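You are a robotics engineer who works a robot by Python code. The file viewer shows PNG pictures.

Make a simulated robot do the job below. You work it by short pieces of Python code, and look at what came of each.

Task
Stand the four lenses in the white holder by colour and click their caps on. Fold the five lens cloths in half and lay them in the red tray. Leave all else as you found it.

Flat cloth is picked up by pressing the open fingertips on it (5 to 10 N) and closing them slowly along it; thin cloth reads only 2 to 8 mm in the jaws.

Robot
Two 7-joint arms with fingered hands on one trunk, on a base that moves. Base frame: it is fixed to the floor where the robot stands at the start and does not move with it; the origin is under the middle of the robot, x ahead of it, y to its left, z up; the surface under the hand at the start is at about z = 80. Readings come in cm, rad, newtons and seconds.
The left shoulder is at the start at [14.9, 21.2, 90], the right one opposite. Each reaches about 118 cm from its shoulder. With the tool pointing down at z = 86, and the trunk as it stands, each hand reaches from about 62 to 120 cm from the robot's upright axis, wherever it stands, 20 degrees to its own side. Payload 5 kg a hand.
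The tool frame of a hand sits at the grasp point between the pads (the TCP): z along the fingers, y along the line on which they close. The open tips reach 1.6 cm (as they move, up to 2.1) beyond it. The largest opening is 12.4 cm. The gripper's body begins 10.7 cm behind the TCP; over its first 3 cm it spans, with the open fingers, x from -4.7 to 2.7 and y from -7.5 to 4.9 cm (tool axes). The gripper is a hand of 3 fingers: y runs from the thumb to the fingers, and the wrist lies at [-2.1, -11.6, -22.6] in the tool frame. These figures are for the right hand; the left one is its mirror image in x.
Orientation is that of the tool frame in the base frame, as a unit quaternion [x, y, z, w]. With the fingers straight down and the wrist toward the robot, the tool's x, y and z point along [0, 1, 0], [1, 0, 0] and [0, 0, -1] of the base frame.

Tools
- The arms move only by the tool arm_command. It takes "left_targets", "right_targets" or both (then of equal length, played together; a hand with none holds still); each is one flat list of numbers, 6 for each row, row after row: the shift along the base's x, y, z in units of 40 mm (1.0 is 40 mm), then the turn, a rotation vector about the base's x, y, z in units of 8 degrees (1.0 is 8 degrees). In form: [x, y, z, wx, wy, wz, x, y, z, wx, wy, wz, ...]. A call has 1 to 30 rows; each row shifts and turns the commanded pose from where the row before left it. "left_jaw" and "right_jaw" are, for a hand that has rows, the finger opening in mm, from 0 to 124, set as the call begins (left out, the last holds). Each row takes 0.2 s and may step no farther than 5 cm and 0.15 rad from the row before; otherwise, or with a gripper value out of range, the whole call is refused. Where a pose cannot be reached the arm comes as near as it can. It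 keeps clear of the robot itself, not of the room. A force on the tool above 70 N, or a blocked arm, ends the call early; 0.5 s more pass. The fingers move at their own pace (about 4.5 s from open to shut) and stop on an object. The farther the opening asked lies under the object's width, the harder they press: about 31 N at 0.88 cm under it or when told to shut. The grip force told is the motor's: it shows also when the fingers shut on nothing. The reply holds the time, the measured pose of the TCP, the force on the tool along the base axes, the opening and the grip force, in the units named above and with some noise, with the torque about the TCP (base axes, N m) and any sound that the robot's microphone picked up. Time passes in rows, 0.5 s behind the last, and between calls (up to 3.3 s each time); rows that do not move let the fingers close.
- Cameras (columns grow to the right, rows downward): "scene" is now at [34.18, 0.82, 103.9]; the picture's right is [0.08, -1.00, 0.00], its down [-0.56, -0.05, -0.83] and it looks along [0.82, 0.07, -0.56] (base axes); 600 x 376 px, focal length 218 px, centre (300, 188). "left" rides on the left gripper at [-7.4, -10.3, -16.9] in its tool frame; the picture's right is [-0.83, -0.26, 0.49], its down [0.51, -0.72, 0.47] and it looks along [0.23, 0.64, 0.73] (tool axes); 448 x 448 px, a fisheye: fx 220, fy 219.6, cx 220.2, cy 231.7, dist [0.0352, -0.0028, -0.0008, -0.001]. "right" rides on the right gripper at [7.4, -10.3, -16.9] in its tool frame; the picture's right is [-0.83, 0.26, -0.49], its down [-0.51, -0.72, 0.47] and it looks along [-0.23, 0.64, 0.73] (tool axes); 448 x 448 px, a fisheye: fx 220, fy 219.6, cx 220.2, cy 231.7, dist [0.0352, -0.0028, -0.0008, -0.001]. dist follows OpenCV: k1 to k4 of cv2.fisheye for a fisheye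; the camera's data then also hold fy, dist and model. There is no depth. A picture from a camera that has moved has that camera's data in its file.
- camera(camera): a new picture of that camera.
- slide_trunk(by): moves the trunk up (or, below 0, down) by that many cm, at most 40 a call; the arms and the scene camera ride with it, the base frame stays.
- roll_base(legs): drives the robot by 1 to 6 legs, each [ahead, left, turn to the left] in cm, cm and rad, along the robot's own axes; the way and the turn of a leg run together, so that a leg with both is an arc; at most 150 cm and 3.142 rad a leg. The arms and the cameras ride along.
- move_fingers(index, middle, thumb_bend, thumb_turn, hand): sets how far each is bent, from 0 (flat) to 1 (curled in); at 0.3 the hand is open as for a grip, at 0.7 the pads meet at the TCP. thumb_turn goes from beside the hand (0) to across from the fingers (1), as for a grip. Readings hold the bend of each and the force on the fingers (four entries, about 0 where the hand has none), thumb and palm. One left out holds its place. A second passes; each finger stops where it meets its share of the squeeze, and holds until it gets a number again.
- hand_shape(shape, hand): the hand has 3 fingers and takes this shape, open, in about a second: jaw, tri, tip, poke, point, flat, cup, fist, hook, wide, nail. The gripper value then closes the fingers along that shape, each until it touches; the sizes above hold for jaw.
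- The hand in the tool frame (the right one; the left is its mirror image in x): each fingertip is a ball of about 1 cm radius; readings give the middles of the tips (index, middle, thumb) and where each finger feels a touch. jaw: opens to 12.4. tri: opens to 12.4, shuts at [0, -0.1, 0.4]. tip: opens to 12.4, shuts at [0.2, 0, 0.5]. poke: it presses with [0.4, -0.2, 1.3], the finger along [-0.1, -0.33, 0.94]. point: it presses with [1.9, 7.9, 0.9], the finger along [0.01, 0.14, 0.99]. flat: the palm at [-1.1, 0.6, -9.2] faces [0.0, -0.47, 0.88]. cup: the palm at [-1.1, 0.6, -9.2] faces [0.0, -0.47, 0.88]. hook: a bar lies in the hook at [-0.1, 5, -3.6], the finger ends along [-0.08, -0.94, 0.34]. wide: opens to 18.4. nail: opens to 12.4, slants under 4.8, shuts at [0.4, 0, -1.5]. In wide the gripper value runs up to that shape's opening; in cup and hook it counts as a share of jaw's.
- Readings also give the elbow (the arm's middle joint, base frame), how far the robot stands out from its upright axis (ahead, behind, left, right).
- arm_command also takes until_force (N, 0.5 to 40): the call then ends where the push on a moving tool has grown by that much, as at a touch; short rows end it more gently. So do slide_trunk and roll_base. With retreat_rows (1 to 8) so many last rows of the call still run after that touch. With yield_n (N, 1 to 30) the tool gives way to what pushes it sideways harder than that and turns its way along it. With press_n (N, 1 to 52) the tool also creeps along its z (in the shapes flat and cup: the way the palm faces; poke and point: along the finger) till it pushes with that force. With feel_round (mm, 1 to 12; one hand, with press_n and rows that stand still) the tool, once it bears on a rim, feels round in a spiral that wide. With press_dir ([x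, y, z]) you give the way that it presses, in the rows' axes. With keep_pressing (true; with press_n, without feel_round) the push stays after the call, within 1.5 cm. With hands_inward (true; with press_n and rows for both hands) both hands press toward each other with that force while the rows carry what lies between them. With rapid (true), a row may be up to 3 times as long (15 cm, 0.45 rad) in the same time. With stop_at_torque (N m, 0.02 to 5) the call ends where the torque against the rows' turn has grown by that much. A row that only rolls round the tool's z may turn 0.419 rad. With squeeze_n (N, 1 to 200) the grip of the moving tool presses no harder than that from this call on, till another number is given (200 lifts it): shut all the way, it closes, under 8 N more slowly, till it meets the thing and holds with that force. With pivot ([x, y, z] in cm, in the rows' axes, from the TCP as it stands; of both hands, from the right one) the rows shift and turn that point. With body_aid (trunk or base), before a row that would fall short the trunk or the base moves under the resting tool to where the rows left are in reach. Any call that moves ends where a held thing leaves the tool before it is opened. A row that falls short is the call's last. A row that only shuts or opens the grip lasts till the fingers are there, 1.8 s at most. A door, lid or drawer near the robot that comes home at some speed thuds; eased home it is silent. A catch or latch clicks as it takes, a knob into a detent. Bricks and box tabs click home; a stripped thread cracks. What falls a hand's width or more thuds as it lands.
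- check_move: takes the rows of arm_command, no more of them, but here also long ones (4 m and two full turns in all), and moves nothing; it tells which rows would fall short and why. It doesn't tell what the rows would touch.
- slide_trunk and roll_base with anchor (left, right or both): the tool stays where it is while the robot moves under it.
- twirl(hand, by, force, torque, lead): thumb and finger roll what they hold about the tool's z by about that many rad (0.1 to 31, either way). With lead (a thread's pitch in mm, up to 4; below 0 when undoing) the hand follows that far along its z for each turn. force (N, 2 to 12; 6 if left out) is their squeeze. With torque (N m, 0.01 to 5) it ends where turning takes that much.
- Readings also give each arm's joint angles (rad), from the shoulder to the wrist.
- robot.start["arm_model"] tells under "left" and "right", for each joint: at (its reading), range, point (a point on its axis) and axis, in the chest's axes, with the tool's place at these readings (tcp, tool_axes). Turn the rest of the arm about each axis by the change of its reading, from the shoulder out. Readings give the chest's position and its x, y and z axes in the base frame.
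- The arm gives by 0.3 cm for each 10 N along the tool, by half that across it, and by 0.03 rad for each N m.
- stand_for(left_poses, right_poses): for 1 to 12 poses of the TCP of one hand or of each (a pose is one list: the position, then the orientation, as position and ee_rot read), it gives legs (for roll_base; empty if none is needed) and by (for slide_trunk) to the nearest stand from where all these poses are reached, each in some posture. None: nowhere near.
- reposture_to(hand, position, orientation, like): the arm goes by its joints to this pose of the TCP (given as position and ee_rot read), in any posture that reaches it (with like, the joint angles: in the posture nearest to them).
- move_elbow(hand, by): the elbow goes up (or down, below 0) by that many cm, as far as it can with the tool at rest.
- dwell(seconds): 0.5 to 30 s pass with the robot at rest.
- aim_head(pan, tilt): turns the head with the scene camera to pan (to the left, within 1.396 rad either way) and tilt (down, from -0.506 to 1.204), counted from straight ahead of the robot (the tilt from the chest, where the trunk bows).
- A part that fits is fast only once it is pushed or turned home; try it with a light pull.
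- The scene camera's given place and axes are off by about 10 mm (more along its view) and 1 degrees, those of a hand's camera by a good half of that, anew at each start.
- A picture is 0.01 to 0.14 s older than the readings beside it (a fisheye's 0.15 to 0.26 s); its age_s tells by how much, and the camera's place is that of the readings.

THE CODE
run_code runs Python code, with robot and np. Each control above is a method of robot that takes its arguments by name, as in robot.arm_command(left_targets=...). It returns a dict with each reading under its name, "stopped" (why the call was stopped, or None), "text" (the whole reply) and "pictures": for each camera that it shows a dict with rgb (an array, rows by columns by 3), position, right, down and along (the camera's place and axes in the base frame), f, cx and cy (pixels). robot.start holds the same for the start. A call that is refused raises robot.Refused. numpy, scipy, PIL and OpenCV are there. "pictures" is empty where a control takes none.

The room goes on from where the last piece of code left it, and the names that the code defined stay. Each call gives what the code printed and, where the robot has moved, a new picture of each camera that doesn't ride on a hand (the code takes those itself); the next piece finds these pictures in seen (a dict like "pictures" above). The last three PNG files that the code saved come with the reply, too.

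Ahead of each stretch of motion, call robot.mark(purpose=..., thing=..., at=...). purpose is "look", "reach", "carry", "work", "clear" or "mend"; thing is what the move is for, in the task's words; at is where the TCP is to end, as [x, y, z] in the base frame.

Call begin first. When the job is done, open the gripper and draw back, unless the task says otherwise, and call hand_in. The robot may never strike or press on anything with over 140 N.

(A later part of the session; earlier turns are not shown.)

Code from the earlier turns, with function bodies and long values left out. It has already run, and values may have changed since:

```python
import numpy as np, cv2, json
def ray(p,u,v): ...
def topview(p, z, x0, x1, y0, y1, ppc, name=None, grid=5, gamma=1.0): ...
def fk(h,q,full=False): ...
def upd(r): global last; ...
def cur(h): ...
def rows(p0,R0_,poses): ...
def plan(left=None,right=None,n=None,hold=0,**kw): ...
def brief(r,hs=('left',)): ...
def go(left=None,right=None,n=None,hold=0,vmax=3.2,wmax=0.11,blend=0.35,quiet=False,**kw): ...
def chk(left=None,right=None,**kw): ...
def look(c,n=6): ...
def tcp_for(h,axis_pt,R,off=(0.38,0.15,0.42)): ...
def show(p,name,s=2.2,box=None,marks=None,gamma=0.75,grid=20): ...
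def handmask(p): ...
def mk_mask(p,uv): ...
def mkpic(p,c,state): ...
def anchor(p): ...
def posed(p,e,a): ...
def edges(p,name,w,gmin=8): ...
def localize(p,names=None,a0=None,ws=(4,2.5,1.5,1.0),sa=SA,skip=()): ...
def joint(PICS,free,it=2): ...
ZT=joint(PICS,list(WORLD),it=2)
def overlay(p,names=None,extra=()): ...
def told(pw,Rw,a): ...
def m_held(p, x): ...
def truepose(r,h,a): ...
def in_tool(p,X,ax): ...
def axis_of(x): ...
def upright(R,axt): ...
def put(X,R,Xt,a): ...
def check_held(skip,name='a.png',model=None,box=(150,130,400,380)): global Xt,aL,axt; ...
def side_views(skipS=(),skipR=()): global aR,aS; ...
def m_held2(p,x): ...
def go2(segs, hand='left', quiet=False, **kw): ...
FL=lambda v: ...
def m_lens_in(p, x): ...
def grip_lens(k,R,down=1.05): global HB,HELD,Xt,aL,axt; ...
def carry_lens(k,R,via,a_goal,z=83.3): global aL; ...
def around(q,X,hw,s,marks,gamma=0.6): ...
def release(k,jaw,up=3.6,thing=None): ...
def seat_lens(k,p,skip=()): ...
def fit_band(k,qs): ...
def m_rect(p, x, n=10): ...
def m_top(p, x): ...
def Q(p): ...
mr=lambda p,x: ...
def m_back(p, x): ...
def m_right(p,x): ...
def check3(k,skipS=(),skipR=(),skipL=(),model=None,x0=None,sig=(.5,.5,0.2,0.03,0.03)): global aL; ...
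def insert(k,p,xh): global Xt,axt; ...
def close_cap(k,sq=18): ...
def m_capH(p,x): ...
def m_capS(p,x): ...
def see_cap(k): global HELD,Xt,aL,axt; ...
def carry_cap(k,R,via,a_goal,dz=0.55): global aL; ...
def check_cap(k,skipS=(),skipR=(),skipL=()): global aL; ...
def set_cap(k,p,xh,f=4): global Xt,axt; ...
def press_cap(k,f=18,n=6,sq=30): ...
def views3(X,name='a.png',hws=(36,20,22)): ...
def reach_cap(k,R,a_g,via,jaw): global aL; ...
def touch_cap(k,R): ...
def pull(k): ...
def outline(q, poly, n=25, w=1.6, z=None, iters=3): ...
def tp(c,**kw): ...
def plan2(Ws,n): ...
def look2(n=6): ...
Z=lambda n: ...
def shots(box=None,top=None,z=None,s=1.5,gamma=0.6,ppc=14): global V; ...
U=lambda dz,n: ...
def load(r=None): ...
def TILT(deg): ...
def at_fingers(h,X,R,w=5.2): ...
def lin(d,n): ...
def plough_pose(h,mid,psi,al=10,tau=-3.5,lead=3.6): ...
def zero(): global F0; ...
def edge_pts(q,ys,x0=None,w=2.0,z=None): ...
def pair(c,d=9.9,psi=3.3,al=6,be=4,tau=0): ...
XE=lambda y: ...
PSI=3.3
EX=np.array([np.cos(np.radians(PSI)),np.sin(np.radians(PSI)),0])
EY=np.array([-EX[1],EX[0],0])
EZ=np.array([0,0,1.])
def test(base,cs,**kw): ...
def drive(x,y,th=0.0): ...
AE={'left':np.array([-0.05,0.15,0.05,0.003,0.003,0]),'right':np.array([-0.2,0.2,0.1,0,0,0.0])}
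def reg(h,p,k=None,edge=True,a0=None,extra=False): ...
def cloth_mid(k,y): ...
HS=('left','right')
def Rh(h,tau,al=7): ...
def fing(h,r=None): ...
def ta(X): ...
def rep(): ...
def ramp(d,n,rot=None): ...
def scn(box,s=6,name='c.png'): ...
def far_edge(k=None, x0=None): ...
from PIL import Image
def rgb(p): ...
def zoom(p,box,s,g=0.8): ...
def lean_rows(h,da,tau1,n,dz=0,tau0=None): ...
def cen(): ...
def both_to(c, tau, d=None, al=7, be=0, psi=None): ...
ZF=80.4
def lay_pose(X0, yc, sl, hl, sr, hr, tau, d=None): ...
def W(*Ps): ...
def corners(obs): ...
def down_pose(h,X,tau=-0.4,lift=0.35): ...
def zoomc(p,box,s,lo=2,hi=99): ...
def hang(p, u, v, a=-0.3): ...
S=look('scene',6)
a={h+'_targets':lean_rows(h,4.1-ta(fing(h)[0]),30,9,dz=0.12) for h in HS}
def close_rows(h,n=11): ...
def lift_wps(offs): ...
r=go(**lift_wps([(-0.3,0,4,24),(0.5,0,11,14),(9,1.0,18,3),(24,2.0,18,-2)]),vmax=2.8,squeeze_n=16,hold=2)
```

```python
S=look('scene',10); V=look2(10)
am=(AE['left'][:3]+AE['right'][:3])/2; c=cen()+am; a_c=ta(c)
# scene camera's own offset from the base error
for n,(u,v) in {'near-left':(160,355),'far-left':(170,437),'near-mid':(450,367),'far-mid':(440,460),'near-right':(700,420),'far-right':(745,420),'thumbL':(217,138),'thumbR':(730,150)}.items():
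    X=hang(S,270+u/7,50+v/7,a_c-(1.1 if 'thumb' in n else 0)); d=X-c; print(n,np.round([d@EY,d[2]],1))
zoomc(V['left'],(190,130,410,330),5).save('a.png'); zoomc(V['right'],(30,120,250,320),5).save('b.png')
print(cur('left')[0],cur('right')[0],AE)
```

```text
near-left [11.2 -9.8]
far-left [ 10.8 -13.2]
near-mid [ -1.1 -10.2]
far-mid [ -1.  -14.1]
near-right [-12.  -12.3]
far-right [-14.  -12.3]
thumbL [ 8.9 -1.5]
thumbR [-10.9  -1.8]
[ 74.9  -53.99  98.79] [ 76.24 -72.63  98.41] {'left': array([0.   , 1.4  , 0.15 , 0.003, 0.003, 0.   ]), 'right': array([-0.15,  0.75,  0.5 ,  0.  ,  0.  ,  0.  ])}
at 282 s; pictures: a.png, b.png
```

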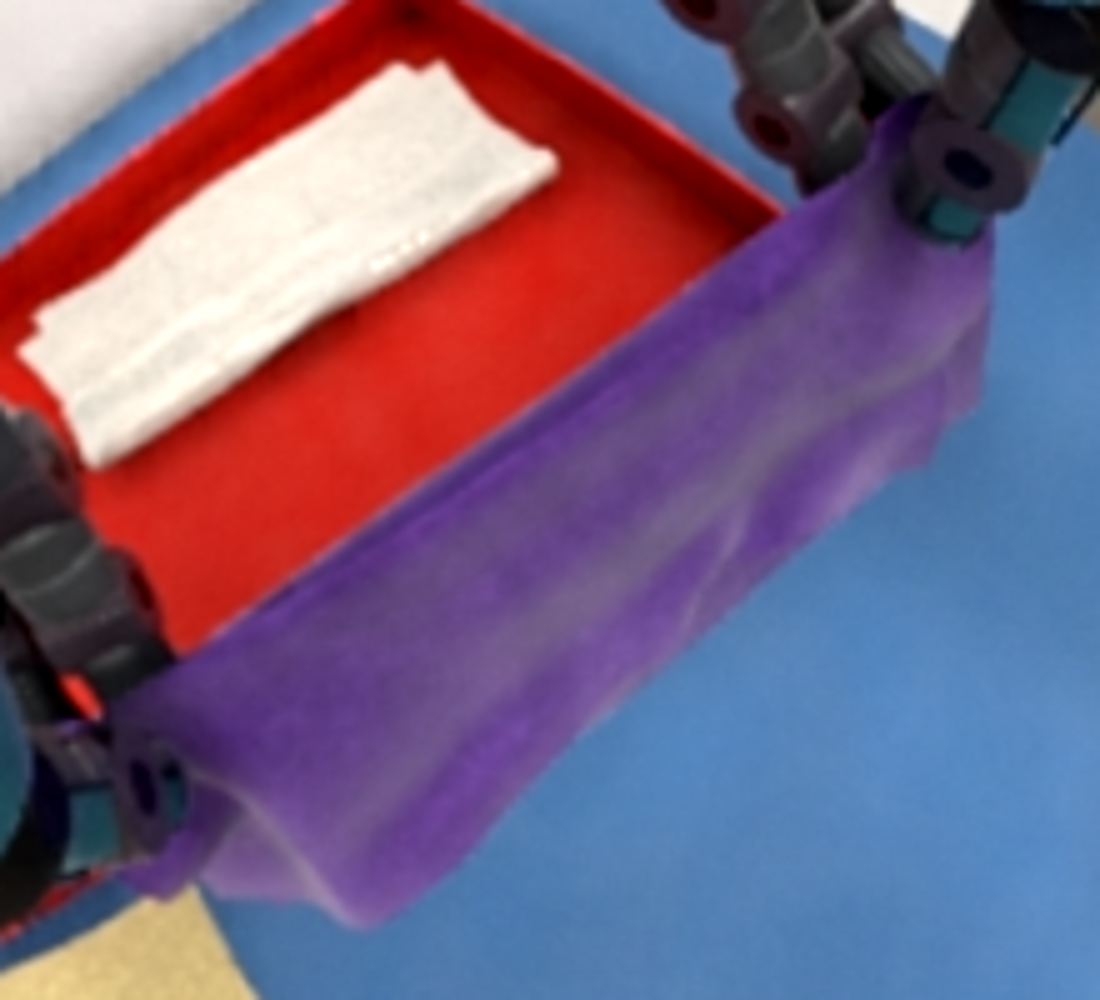

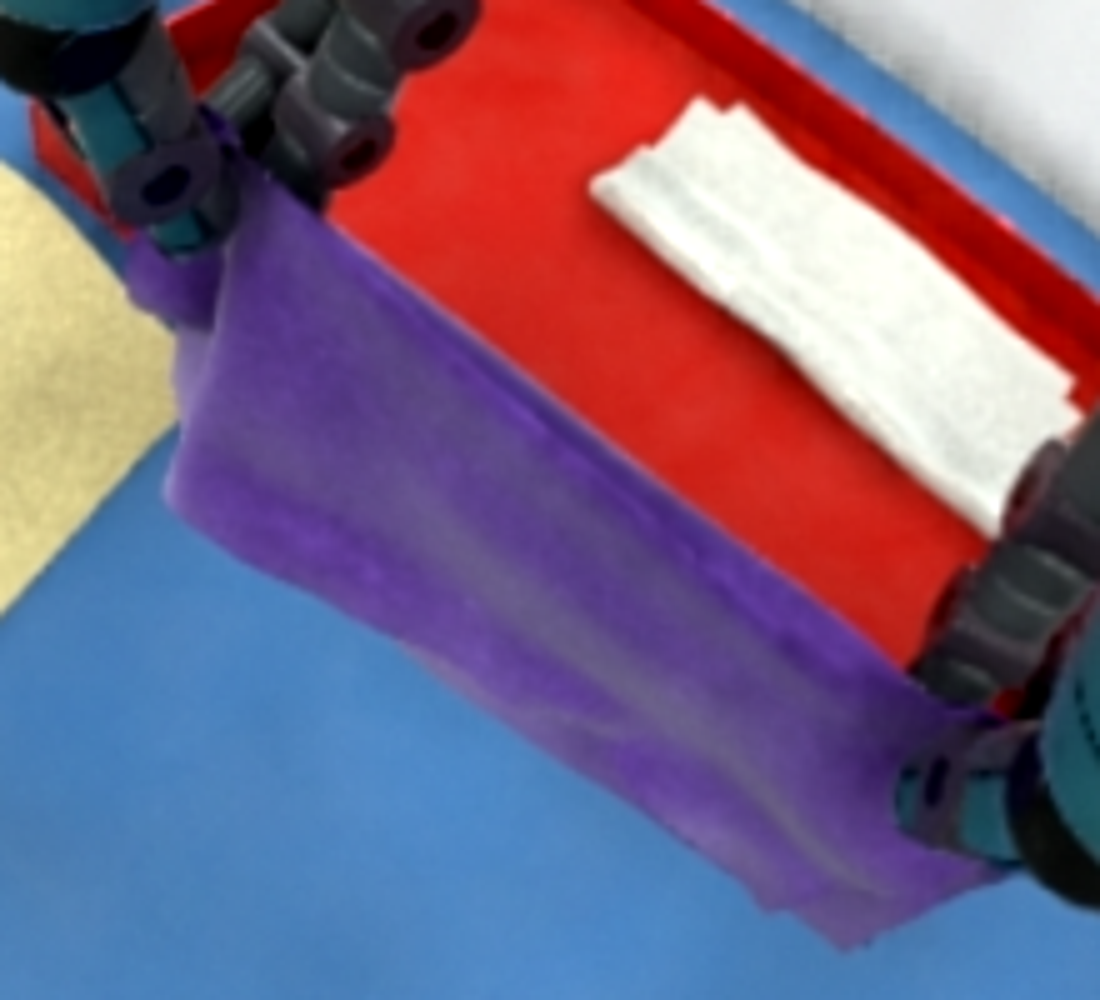

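```python
r=drive(-15,-57.5)
shots(top=(76,116,-82,-28),z=ZT+3.5,ppc=12)
```

```text
t 284.2 stopped: None
  left [85.88, -54.01, 98.88] F [0.0, -1.6, -0.6] T [-0.04, -0.07, 0.0] w 0.39 g 16.1 [0.1, 0.1, 0.0, 0.0, 0.0, 0.0] tips [[-0.76, 0.77, 0.52], [1.55, 0.77, 0.37], [-0.18, -1.09, 0.19]] q [2.527, 0.283, -1.084, 1.058, 1.059, -1.621, 0.609] el [45.89, -26.6, 99.4]
  right [87.23, -72.65, 98.53] F [-0.6, 1.9, -0.1] T [0.01, -0.09, -0.03] w 0.08 g 15.8 [0.0, 0.0, 0.1, 0.0, 0.1, 0.1] tips [[0.8, 0.64, 0.45], [-1.6, 0.57, 0.38], [0.12, -1.28, 0.26]] q [2.571, 0.431, -1.19, 1.028, -1.881, 1.501, -2.77] el [43.11, -96.1, 100.59]
[-15.23, -57.35, -0.009] [109.0, 30.0, 41.0, 48.0]
at 285 s; pictures: scene, a.png, b.png
```

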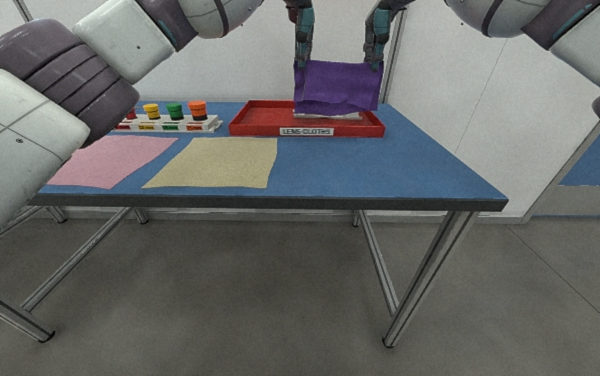

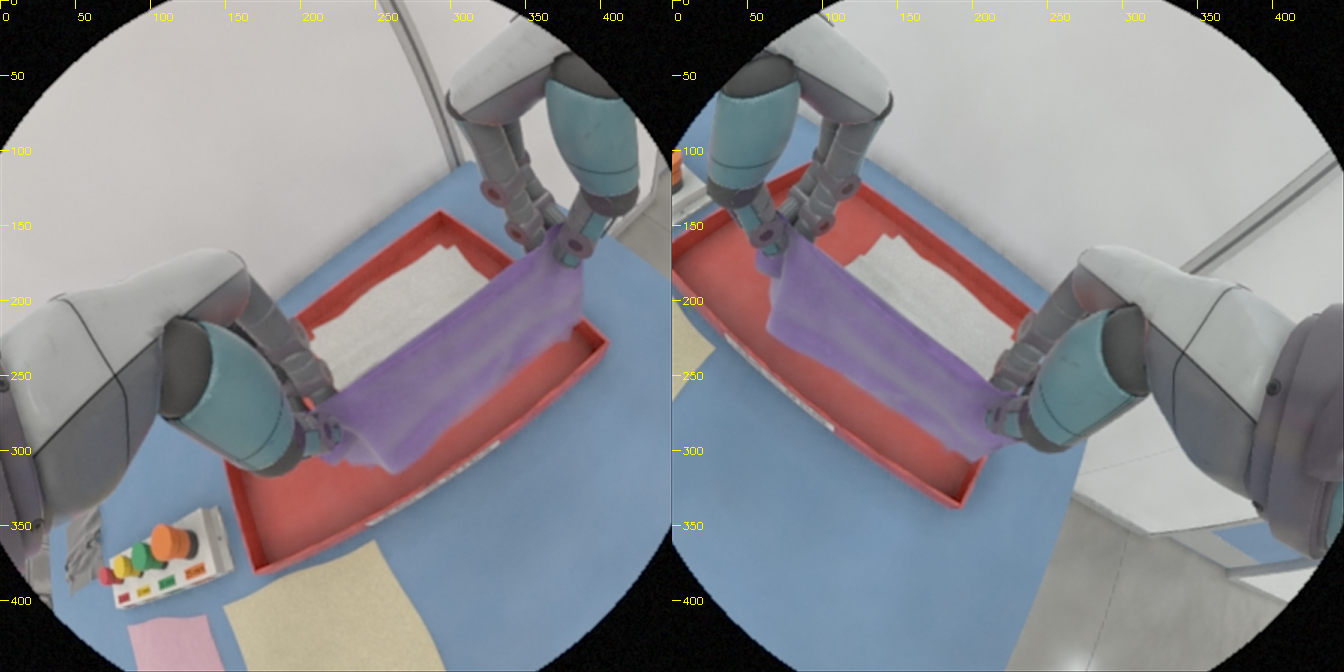

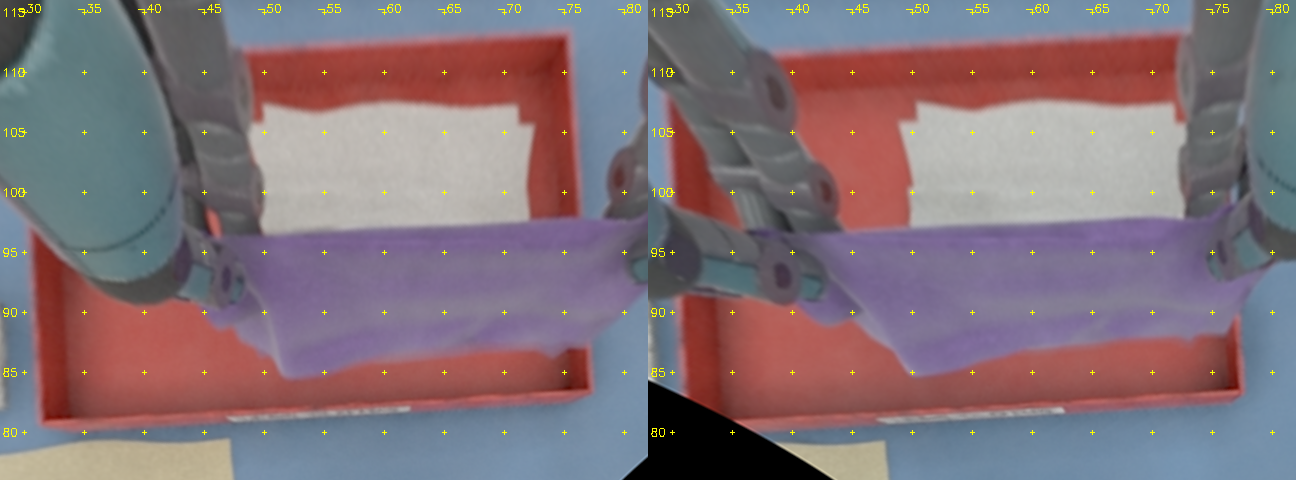

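```python
d0=np.linalg.norm(cur('left')[0]-cur('right')[0])/2-0.15
X0,YC=85.5,-62.2
P1=lay_pose(X0,YC,0,14.0,0,13.9,-2); P2=lay_pose(X0,YC,3.2,10.8,1.2,12.4,-2); P3=lay_pose(X0,YC,0.0,9.7,0.9,11.4,-2)
Pm=lay_pose(X0,YC,4.7,6.6,6.0,7.4,-5); P4=lay_pose(X0,YC,8.5,2.7,10.0,2.7,-8)
chk(**W(P1,P2,P3,Pm,P4),vmax=1.2,blend=0.25)
r=go(**W(P1,P2,P3,Pm,P4),vmax=1.2,blend=0.25)
shots(top=(78,114,-80,-42),z=ZF+0.4,ppc=16); scn((270,80,410,160),8)
```

```text
22 rows: every row is in reach
left fingertips at the last pose, as now bent (base frame): [[94.3, -54.5, 82.3], [94.4, -52.2, 82.3], [92.5, -53.7, 82.8]]
right fingertips at the last pose, as now bent (base frame): [[96.6, -71.0, 81.9], [97.0, -73.3, 82.0], [94.9, -72.0, 82.4]]
t 290.4 stopped: None
  left [93.62, -53.66, 82.87] F [-0.2, -0.3, -0.6] T [-0.05, -0.08, 0.01] w 0.39 g 16.0 [0.0, 0.1, 0.0, 0.1, 0.1, 0.0] tips [[-0.76, 0.77, 0.52], [1.55, 0.77, 0.37], [-0.18, -1.09, 0.19]] q [2.4, 0.171, -1.122, 0.75, 1.038, -1.442, 0.457] el [47.58, -31.89, 93.4]
  right [96.11, -71.92, 82.58] F [-0.4, 1.0, 0.1] T [-0.09, -0.05, -0.04] w 0.1 g 15.9 [0.0, 0.0, 0.0, 0.0, 0.0, 0.0] tips [[0.8, 0.64, 0.45], [-1.53, 0.67, 0.4], [0.12, -1.28, 0.26]] q [2.456, 0.222, -1.236, 0.572, -1.88, 1.333, -2.995] el [46.7, -86.29, 95.59]
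  >> left joints allow a turn about the tool's z of: [0.698, -0.873]
  >> right joints allow a turn about the tool's z of: [0.873, 0.0]
at 290 s; pictures: scene, a.png, b.png, c.png
```

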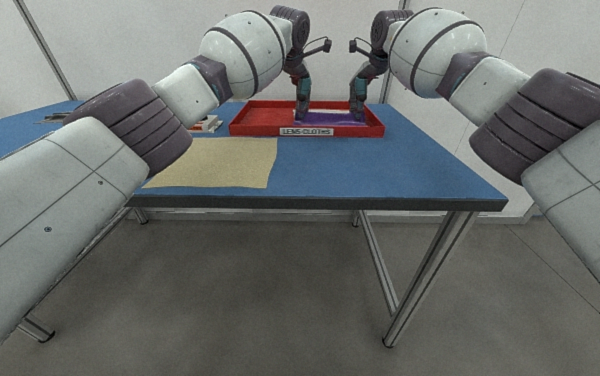

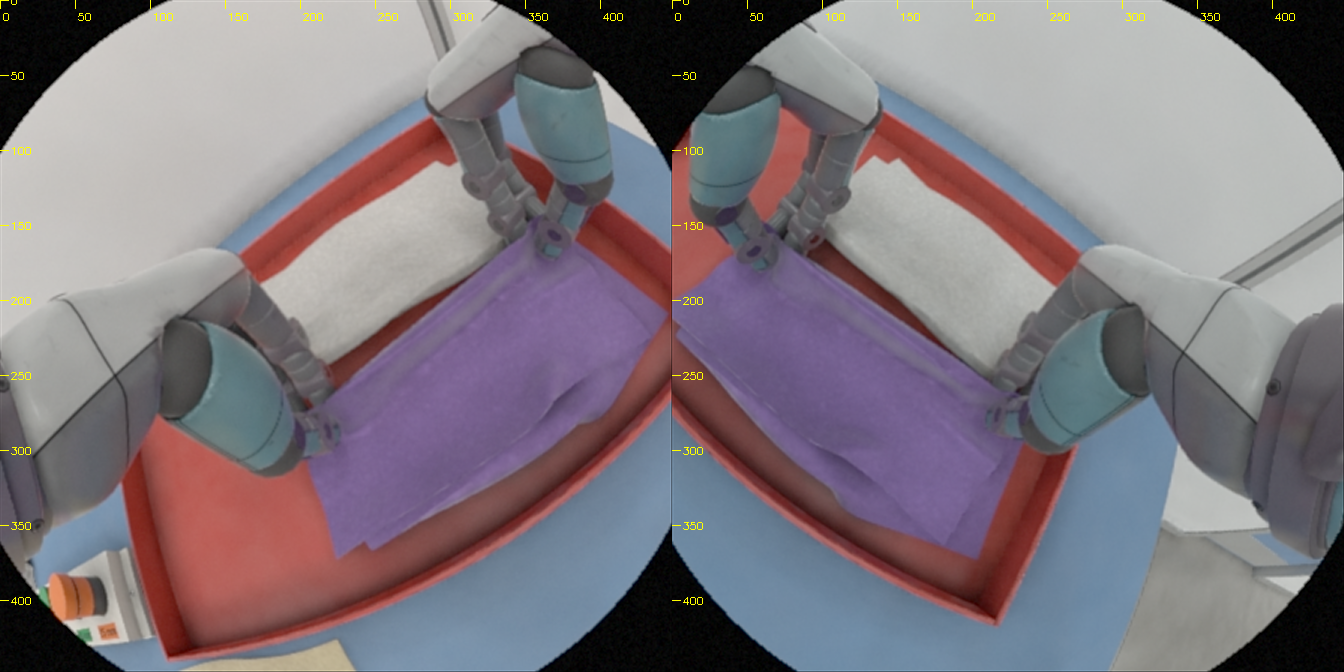

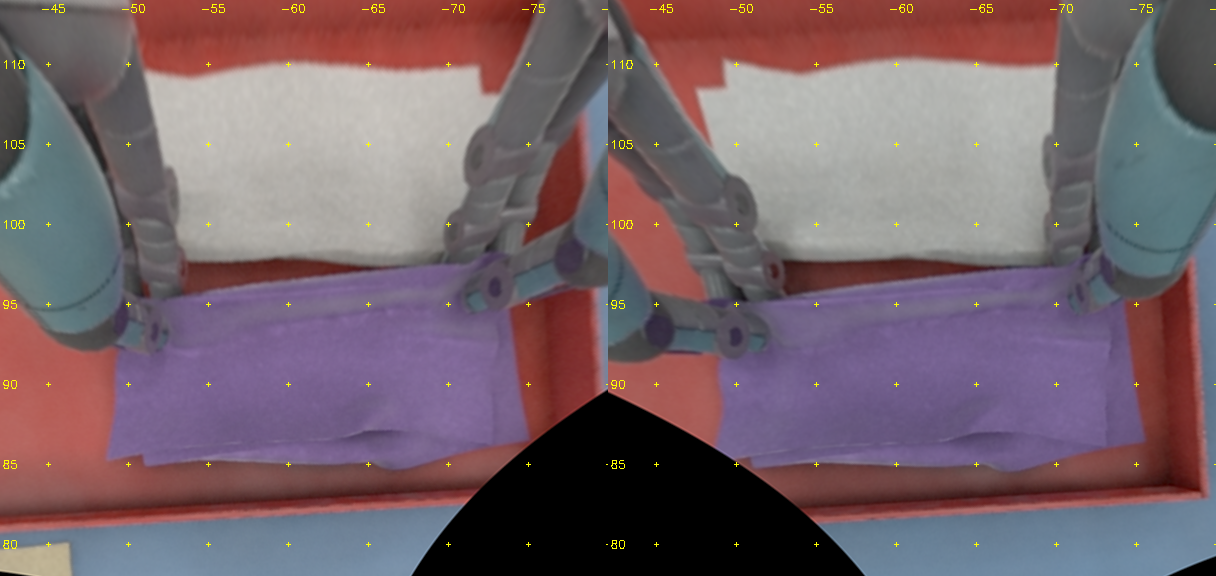

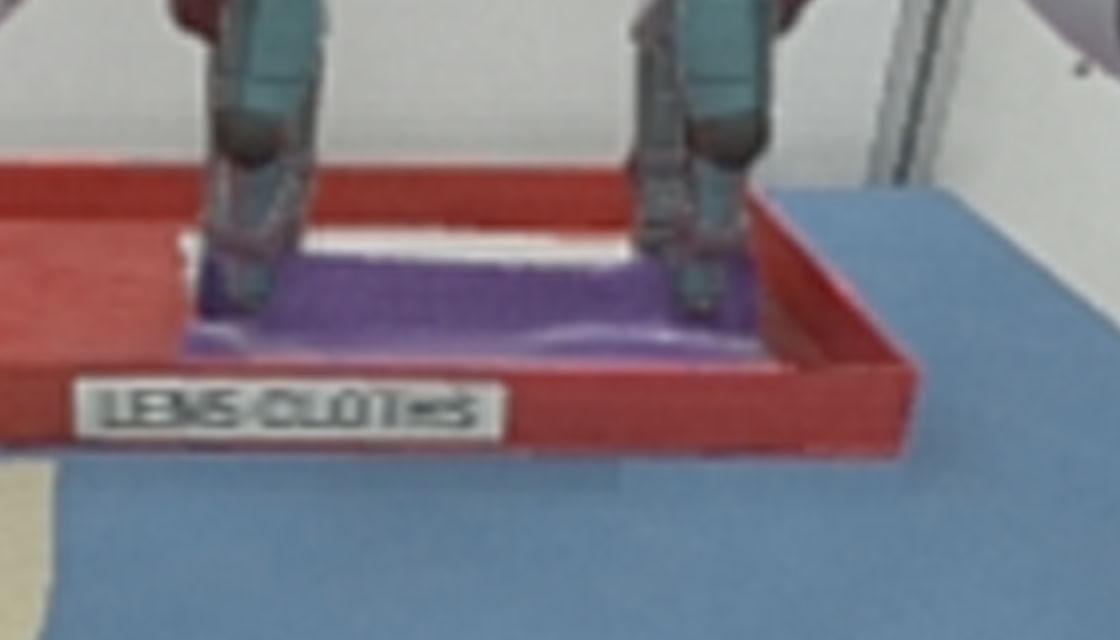

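```python
robot.mark(purpose='clear',thing='purple lens cloth',at=[96.8,-62.8,83.5])
P5=lay_pose(X0,YC,10.5,3.3,11.8,3.4,1)
r=go(**W(P5),n=5,left_jaw=40,right_jaw=40)
shots(top=(78,114,-80,-42),z=ZF+0.4,ppc=16); scn((270,80,410,160),8)
```

```text
t 292.0 stopped: None
  left [95.54, -53.49, 83.56] F [0.1, 0.4, -0.5] T [-0.08, -0.04, -0.03] w 3.95 g 0.1 [0.0, 0.1, 0.1, 0.0, 0.1, 0.0] tips [[-0.79, 2.88, 0.53], [1.48, 3.0, 0.5], [0.03, -3.1, 0.43]] q [2.372, 0.225, -1.133, 0.874, 0.951, -1.335, 0.529] el [47.3, -29.3, 92.1]
  right [97.87, -71.75, 83.26] F [-0.1, -0.1, 0.0] T [0.02, -0.02, 0.0] w 3.95 g 0.0 [0.1, 0.0, 0.0, 0.1, 0.0, 0.0] tips [[0.72, 3.0, 0.46], [-1.46, 2.97, 0.5], [0.01, -3.09, 0.4]] q [2.428, 0.298, -1.248, 0.744, -1.944, 1.208, -2.894] el [46.1, -90.01, 94.32]
  >> left joints allow a turn about the tool's z of: [0.873, -1.047]
  >> right joints allow a turn about the tool's z of: [1.047, 0.0]
at 292 s; pictures: scene, a.png, b.png, c.png
```

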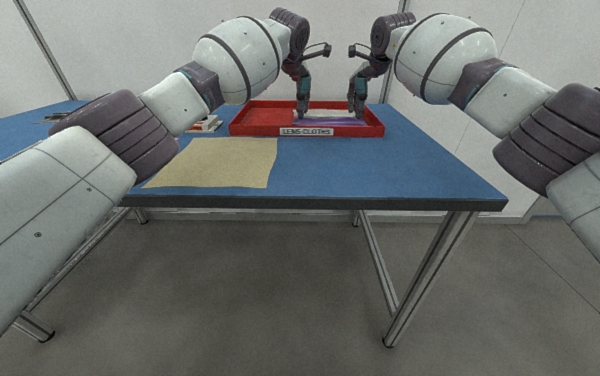

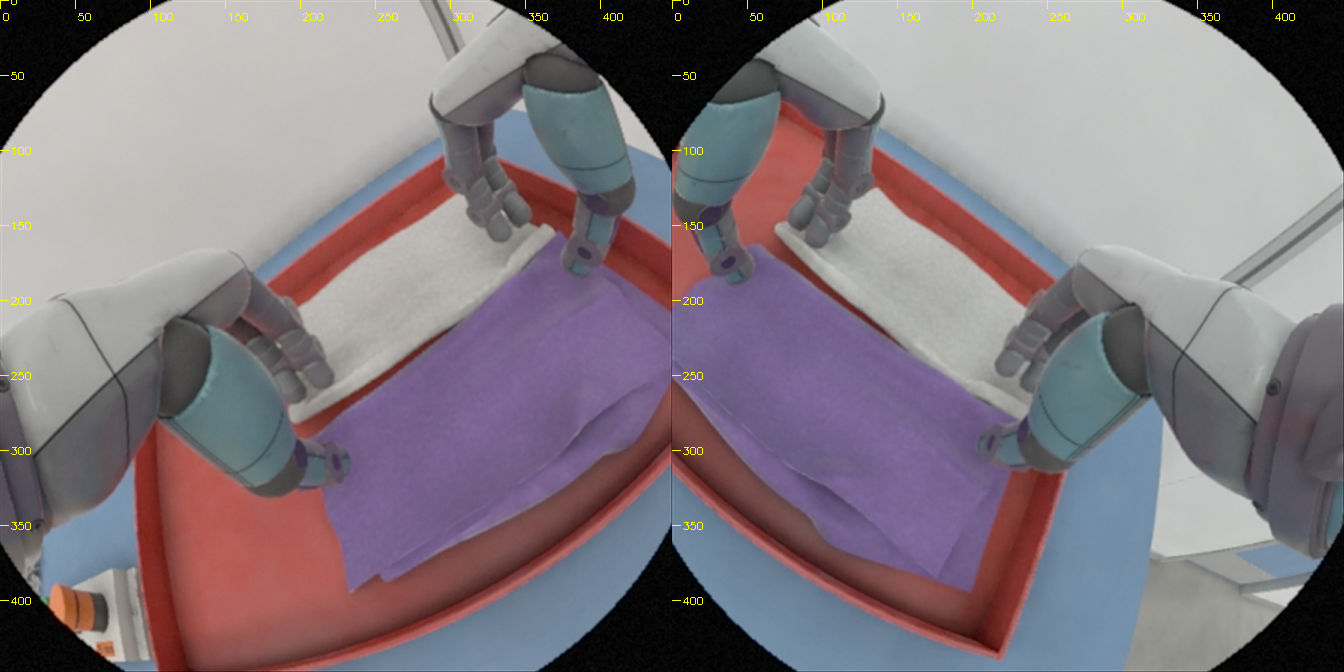

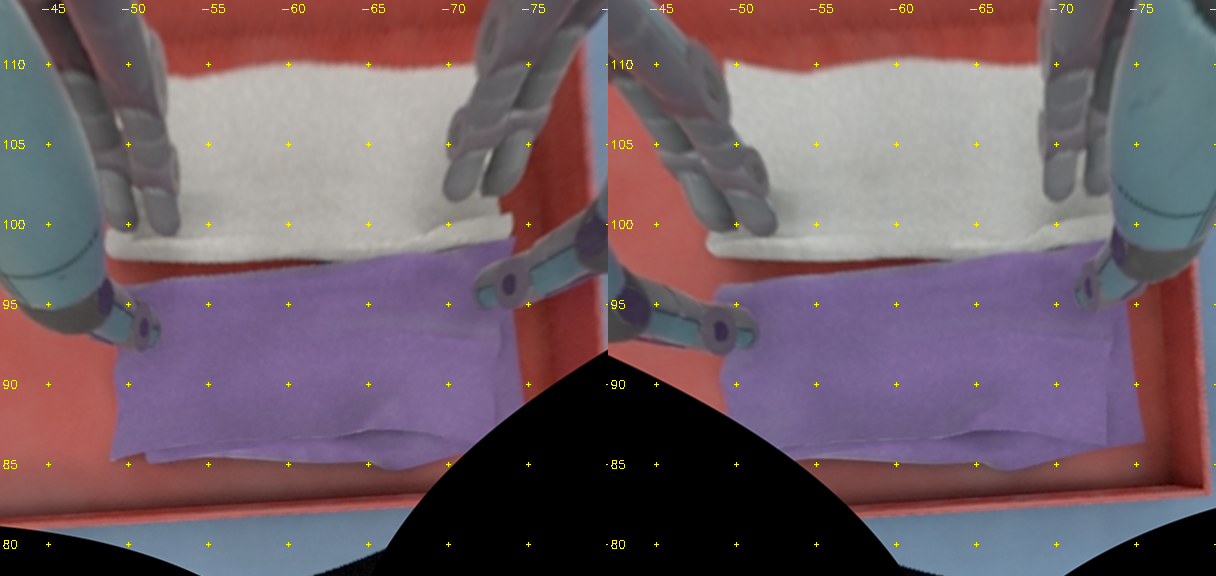

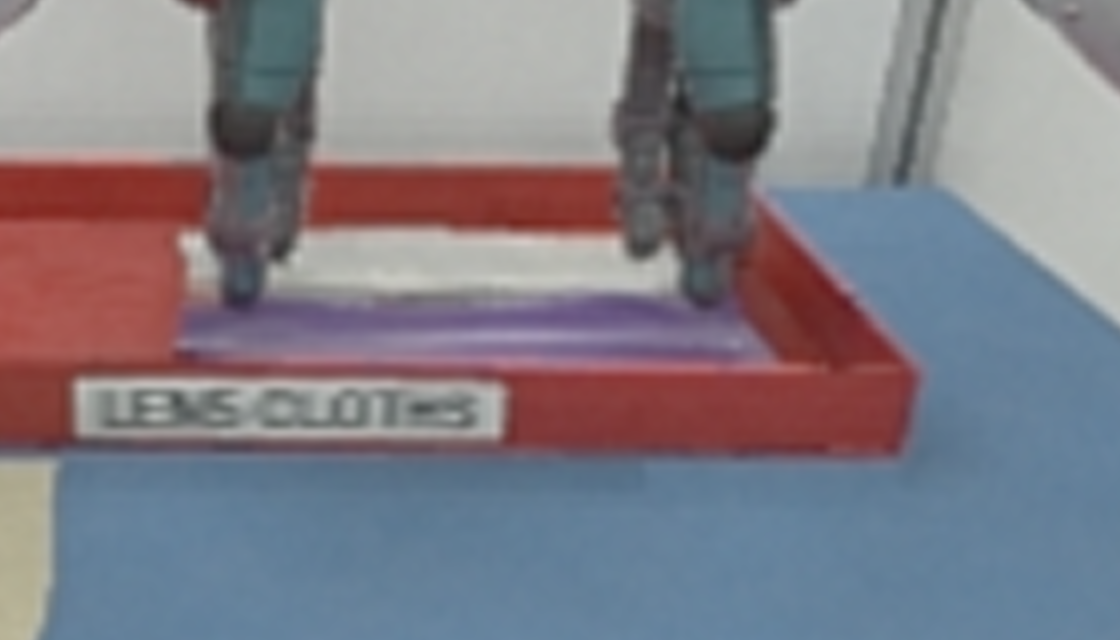

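```python
robot.mark(purpose='reach',thing='yellow lens cloth',at=[62.6,-35,81.5])
Pu=pair([95.5,-62,88],d=9.5,psi=PSI,al=7,be=0,tau=1); Pv=pair([75,-53.5,88],d=9.6,psi=PSI,al=7,be=0,tau=-0.4)
r=go(**W(Pu,Pv),left_jaw=44,right_jaw=44,vmax=3.6,quiet=True)
shots(top=(78,114,-80,-42),z=ZF+0.4,ppc=16); Image.open('b.png').save('c.png')
r=drive(-27.5,-40)
shots()
A={h:reg(h,V[h],'yellow') for h in HS}
for h in HS: V[h]['a']=AE[h].copy()
ims=[topview(Q(V[h]),ZT+0.1,46,84,-53,-17,16,gamma=0.9) for h in HS]
Image.fromarray(np.hstack(ims)).save('b.png')
```

```text
t 296.9 stopped: None
  left [62.04, -26.36, 88.0] F [0.0, 0.2, -0.5] T [-0.05, -0.06, -0.01] w 4.34 g 0.0 [0.0, 0.0, 0.1, 0.1, 0.0, 0.0] tips [[-0.93, 3.09, 0.55], [1.49, 3.28, 0.52], [-0.03, -3.35, 0.38]] q [2.311, 0.665, -1.054, 1.684, 1.073, -1.642, 0.806] el [27.21, 7.7, 89.91]
  right [63.15, -45.52, 88.01] F [-0.4, 0.4, -0.2] T [-0.05, -0.08, -0.04] w 4.26 g 0.2 [0.0, 0.0, 0.1, 0.0, 0.0, 0.0] tips [[0.71, 3.23, 0.44], [-1.47, 3.21, 0.47], [0.02, -3.31, 0.4]] q [2.443, 0.559, -1.253, 1.606, -1.969, 1.496, -2.327] el [29.18, -84.18, 94.79]
[-27.43, -40.35, -0.007] [99.0, 30.0, 58.0, 53.0]
left a [0.01 0.59 0.11] n 127 med 0.07700000000000001
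right a [-0.03  0.    0.45] n 125 med 0.07500000000000001
at 297 s; pictures: scene, c.png, a.png, b.png
```

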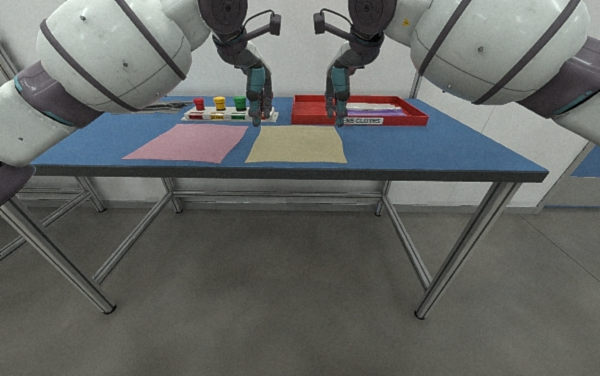

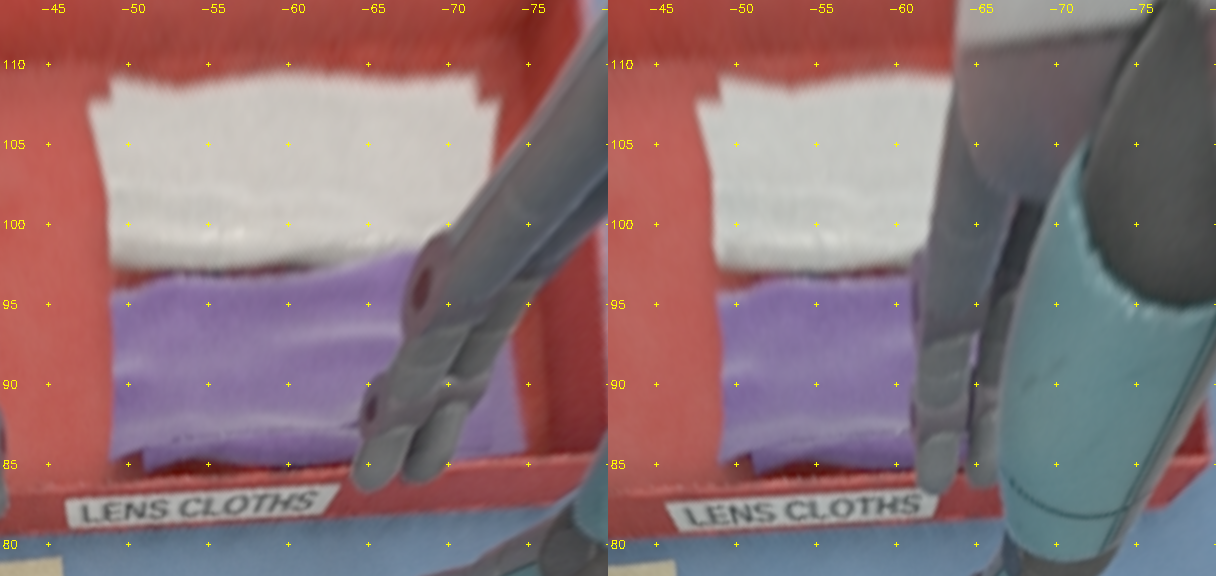

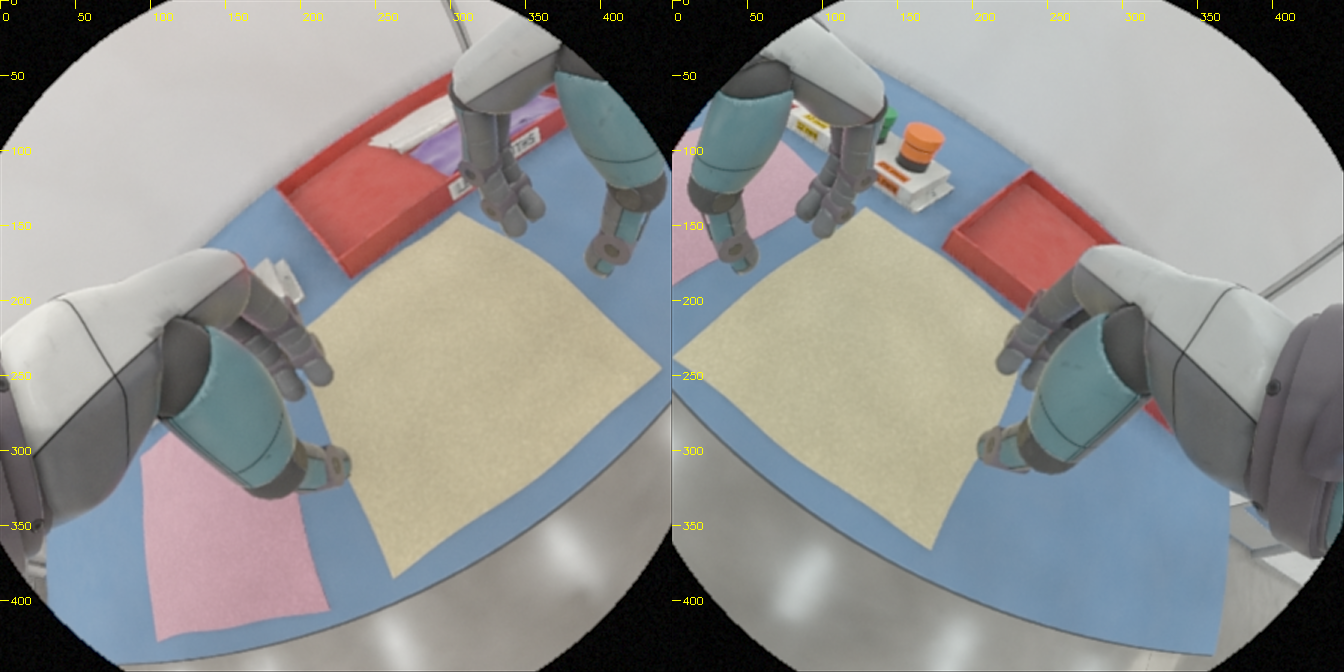

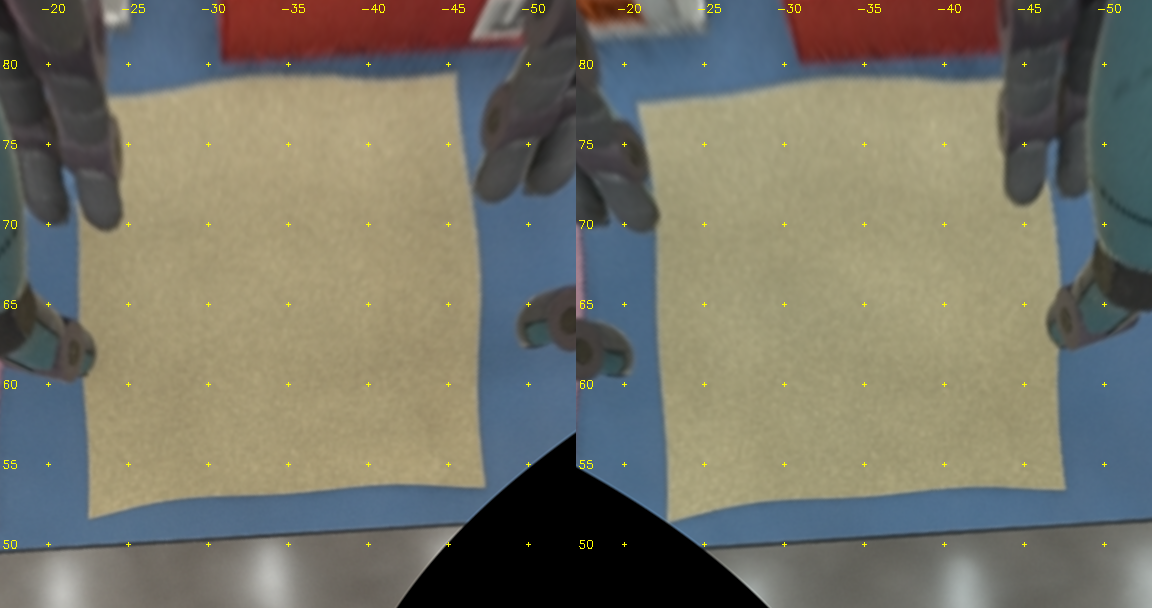

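```python
AE['left'][:3]=[0.01,0.59,0.13]; AE['right'][:3]=[-0.03,0.0,0.45]
T={'left':down_pose('left',(65.5,-25.7),lift=0.3),'right':down_pose('right',(66.75,-44.8),lift=0.3)}
r=go(left=[T['left']],right=[T['right']],vmax=2.2,quiet=True)
zero()
robot.mark(purpose='work',thing='yellow lens cloth',at=[53.5,-36,81.4])
t=Z(3)+ramp(-9.5*EX,19)
r=upd(robot.arm_command(left_targets=t,right_targets=t,press_n=5.5,press_dir=[0,0,-1])); brief(r,HS); rep(); load()
shots(top=(42,80,-54,-18),ppc=16,gamma=0.9); scn((200,120,380,220),7)
```

```text
t 303.4 stopped: None
  left [53.02, -27.0, 81.52] F [4.5, 0.7, 5.9] T [-0.13, -0.27, 0.04] w 3.85 g 0.1 [0.0, 0.0, 0.0, 0.0, 0.0, 0.0] tips [[-0.8, 3.32, 0.67], [1.52, 2.79, 0.42], [0.0, -2.79, 0.33]] q [2.171, 0.77, -1.016, 1.993, 1.033, -1.679, 0.977] el [23.81, 11.79, 85.09]
  right [54.3, -45.54, 81.26] F [3.4, 0.2, 7.0] T [0.09, -0.22, -0.05] w 3.95 g 1.0 [0.0, 0.0, 0.1, 0.0, 0.1, 0.0] tips [[0.87, 3.18, 0.49], [-1.52, 2.84, 0.35], [-0.03, -2.83, 0.4]] q [2.354, 0.674, -1.265, 1.916, -2.028, 1.515, -2.133] el [26.6, -88.82, 90.98]
  >> left joints allow a turn about the tool's z of: [3.665, -2.094]
  >> right joints allow a turn about the tool's z of: [5.411, -0.698]
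   left edge dist/height  index 6.16 0.94  middle 5.90 1.18  thumb 0.18 1.26 y [-27.4 -25.1 -26.2]
   right edge dist/height  index 6.14 1.18  middle 6.09 1.32  thumb 0.28 1.25 y [-44.1 -46.5 -46.1]
   left F [4.3 0.5 6.1] centre of pressure x,y 3.3 -1.4
   right F [3.7 0.1 7.1] centre of pressure x,y 1.5 1.2
at 304 s; pictures: scene, a.png, b.png, c.png
```

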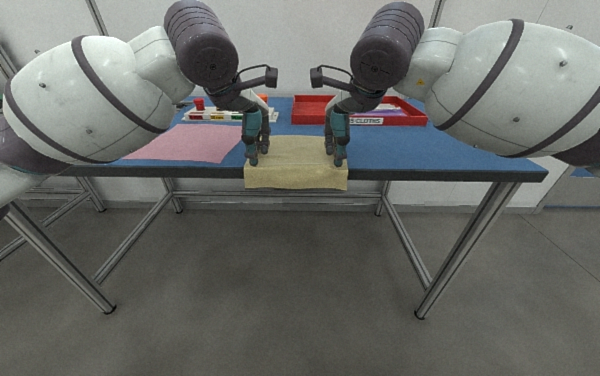

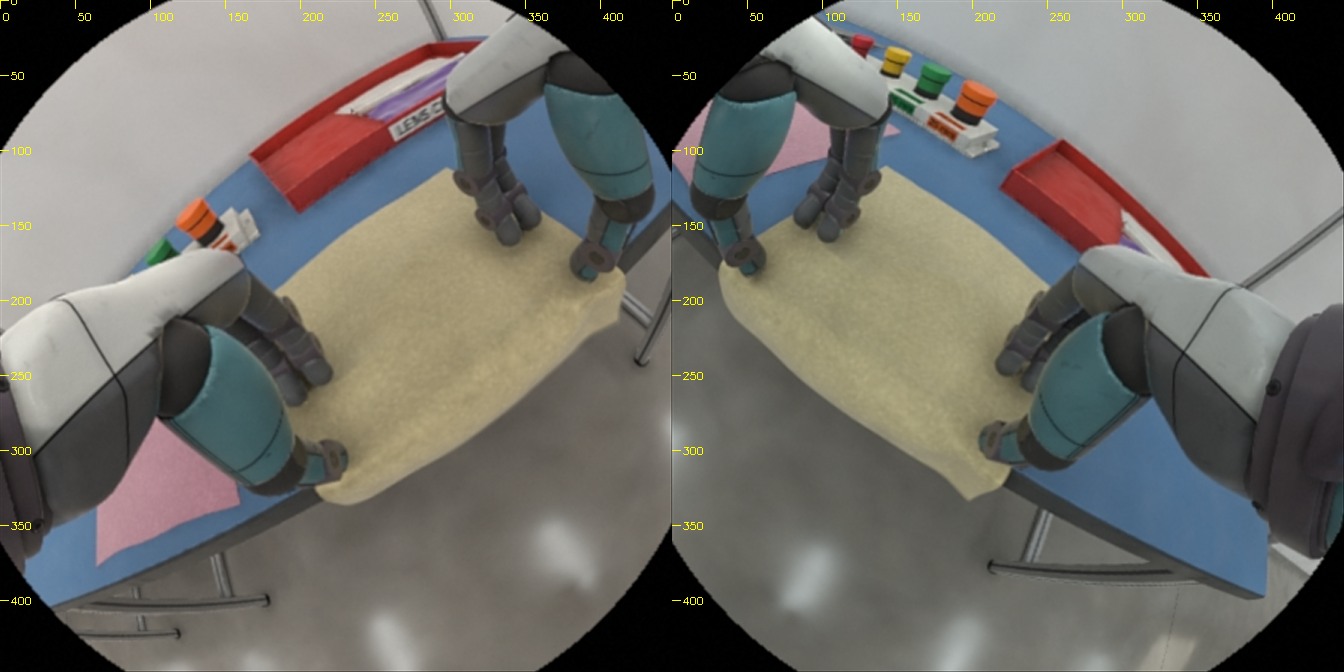

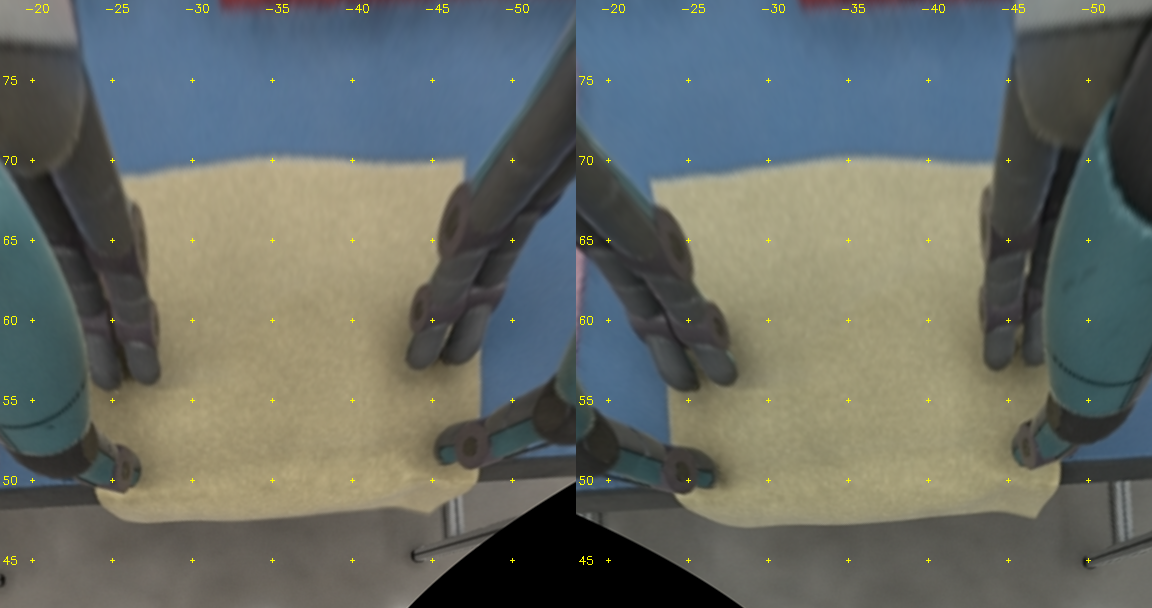

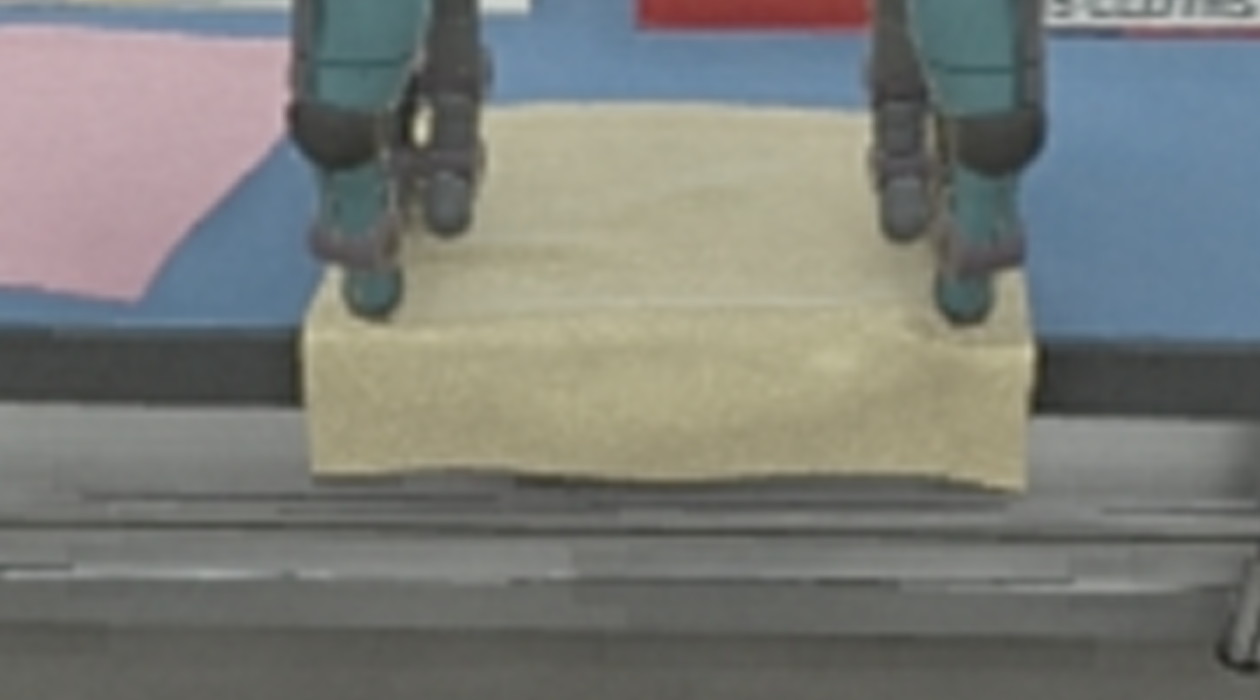

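```python
def hop_to(a_t,up=1.3):
    o={}
    for h in HS:
        p,R=cur(h); Fg=fing(h)[0]; X=Fg+(a_t[h]-ta(Fg))*EX
        pt,Rt=down_pose(h,X,lift=0.5)
        o[h]=[(p+up*EZ+0.15*(pt-p),R),(pt+(up-0.5)*EZ-0.15*(pt-p),Rt),(pt,Rt)]
    return o
r=go(**hop_to({'left':11.05,'right':10.75}),n=6,quiet=True); rep()
zero()
r=upd(robot.arm_command(left_targets=Z(3)+ramp(-6.5*EX,13),right_targets=Z(3)+ramp(-6.2*EX,13),press_n=5.5,press_dir=[0,0,-1])); brief(r,HS); rep(); load()
shots(top=(42,80,-54,-18),ppc=16,gamma=0.9); S=scn((200,120,380,240),7)
```

```text
left edge dist/height  index 10.74 1.31  middle 11.09 1.31  thumb 4.48 1.69 y [-27.1 -24.9 -25.7]
   right edge dist/height  index 10.61 1.28  middle 10.93 1.27  thumb 4.24 1.44 y [-44.  -46.3 -45.9]
t 309.6 stopped: None
  left [51.33, -27.03, 81.49] F [1.2, 1.1, 4.1] T [-0.07, -0.14, 0.02] w 4.47 g 0.1 [0.1, 0.1, 0.0, 0.0, 0.1, 0.0] tips [[-0.7, 3.12, 0.43], [1.49, 3.04, 0.48], [-0.03, -3.3, 0.27]] q [2.147, 0.773, -0.981, 2.028, 1.045, -1.712, 0.981] el [23.59, 11.98, 84.3]
  right [52.63, -45.7, 81.29] F [2.9, 0.5, 5.4] T [-0.08, -0.23, 0.03] w 4.34 g 0.1 [0.0, 0.0, 0.0, 0.0, 0.0, 0.0] tips [[0.87, 2.95, 0.48], [-1.45, 3.34, 0.42], [-0.02, -3.27, 0.39]] q [2.353, 0.686, -1.255, 1.957, -2.021, 1.539, -2.115] el [26.32, -89.29, 90.91]
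  >> left joints allow a turn about the tool's z of: [3.665, -2.094]
  >> right joints allow a turn about the tool's z of: [5.411, -0.698]
   left edge dist/height  index 4.26 1.11  middle 4.46 1.05  thumb -2.02 1.34 y [-27.4 -25.2 -26.2]
   right edge dist/height  index 4.23 1.20  middle 4.90 1.26  thumb -1.83 1.31 y [-44.3 -46.5 -46.3]
   left F [1.3 1.  4.2] centre of pressure x,y 1.9 -1.5
   right F [ 3.3 -0.3  5.7] centre of pressure x,y 1.8 0.6
at 310 s; pictures: scene, a.png, b.png, c.png
```

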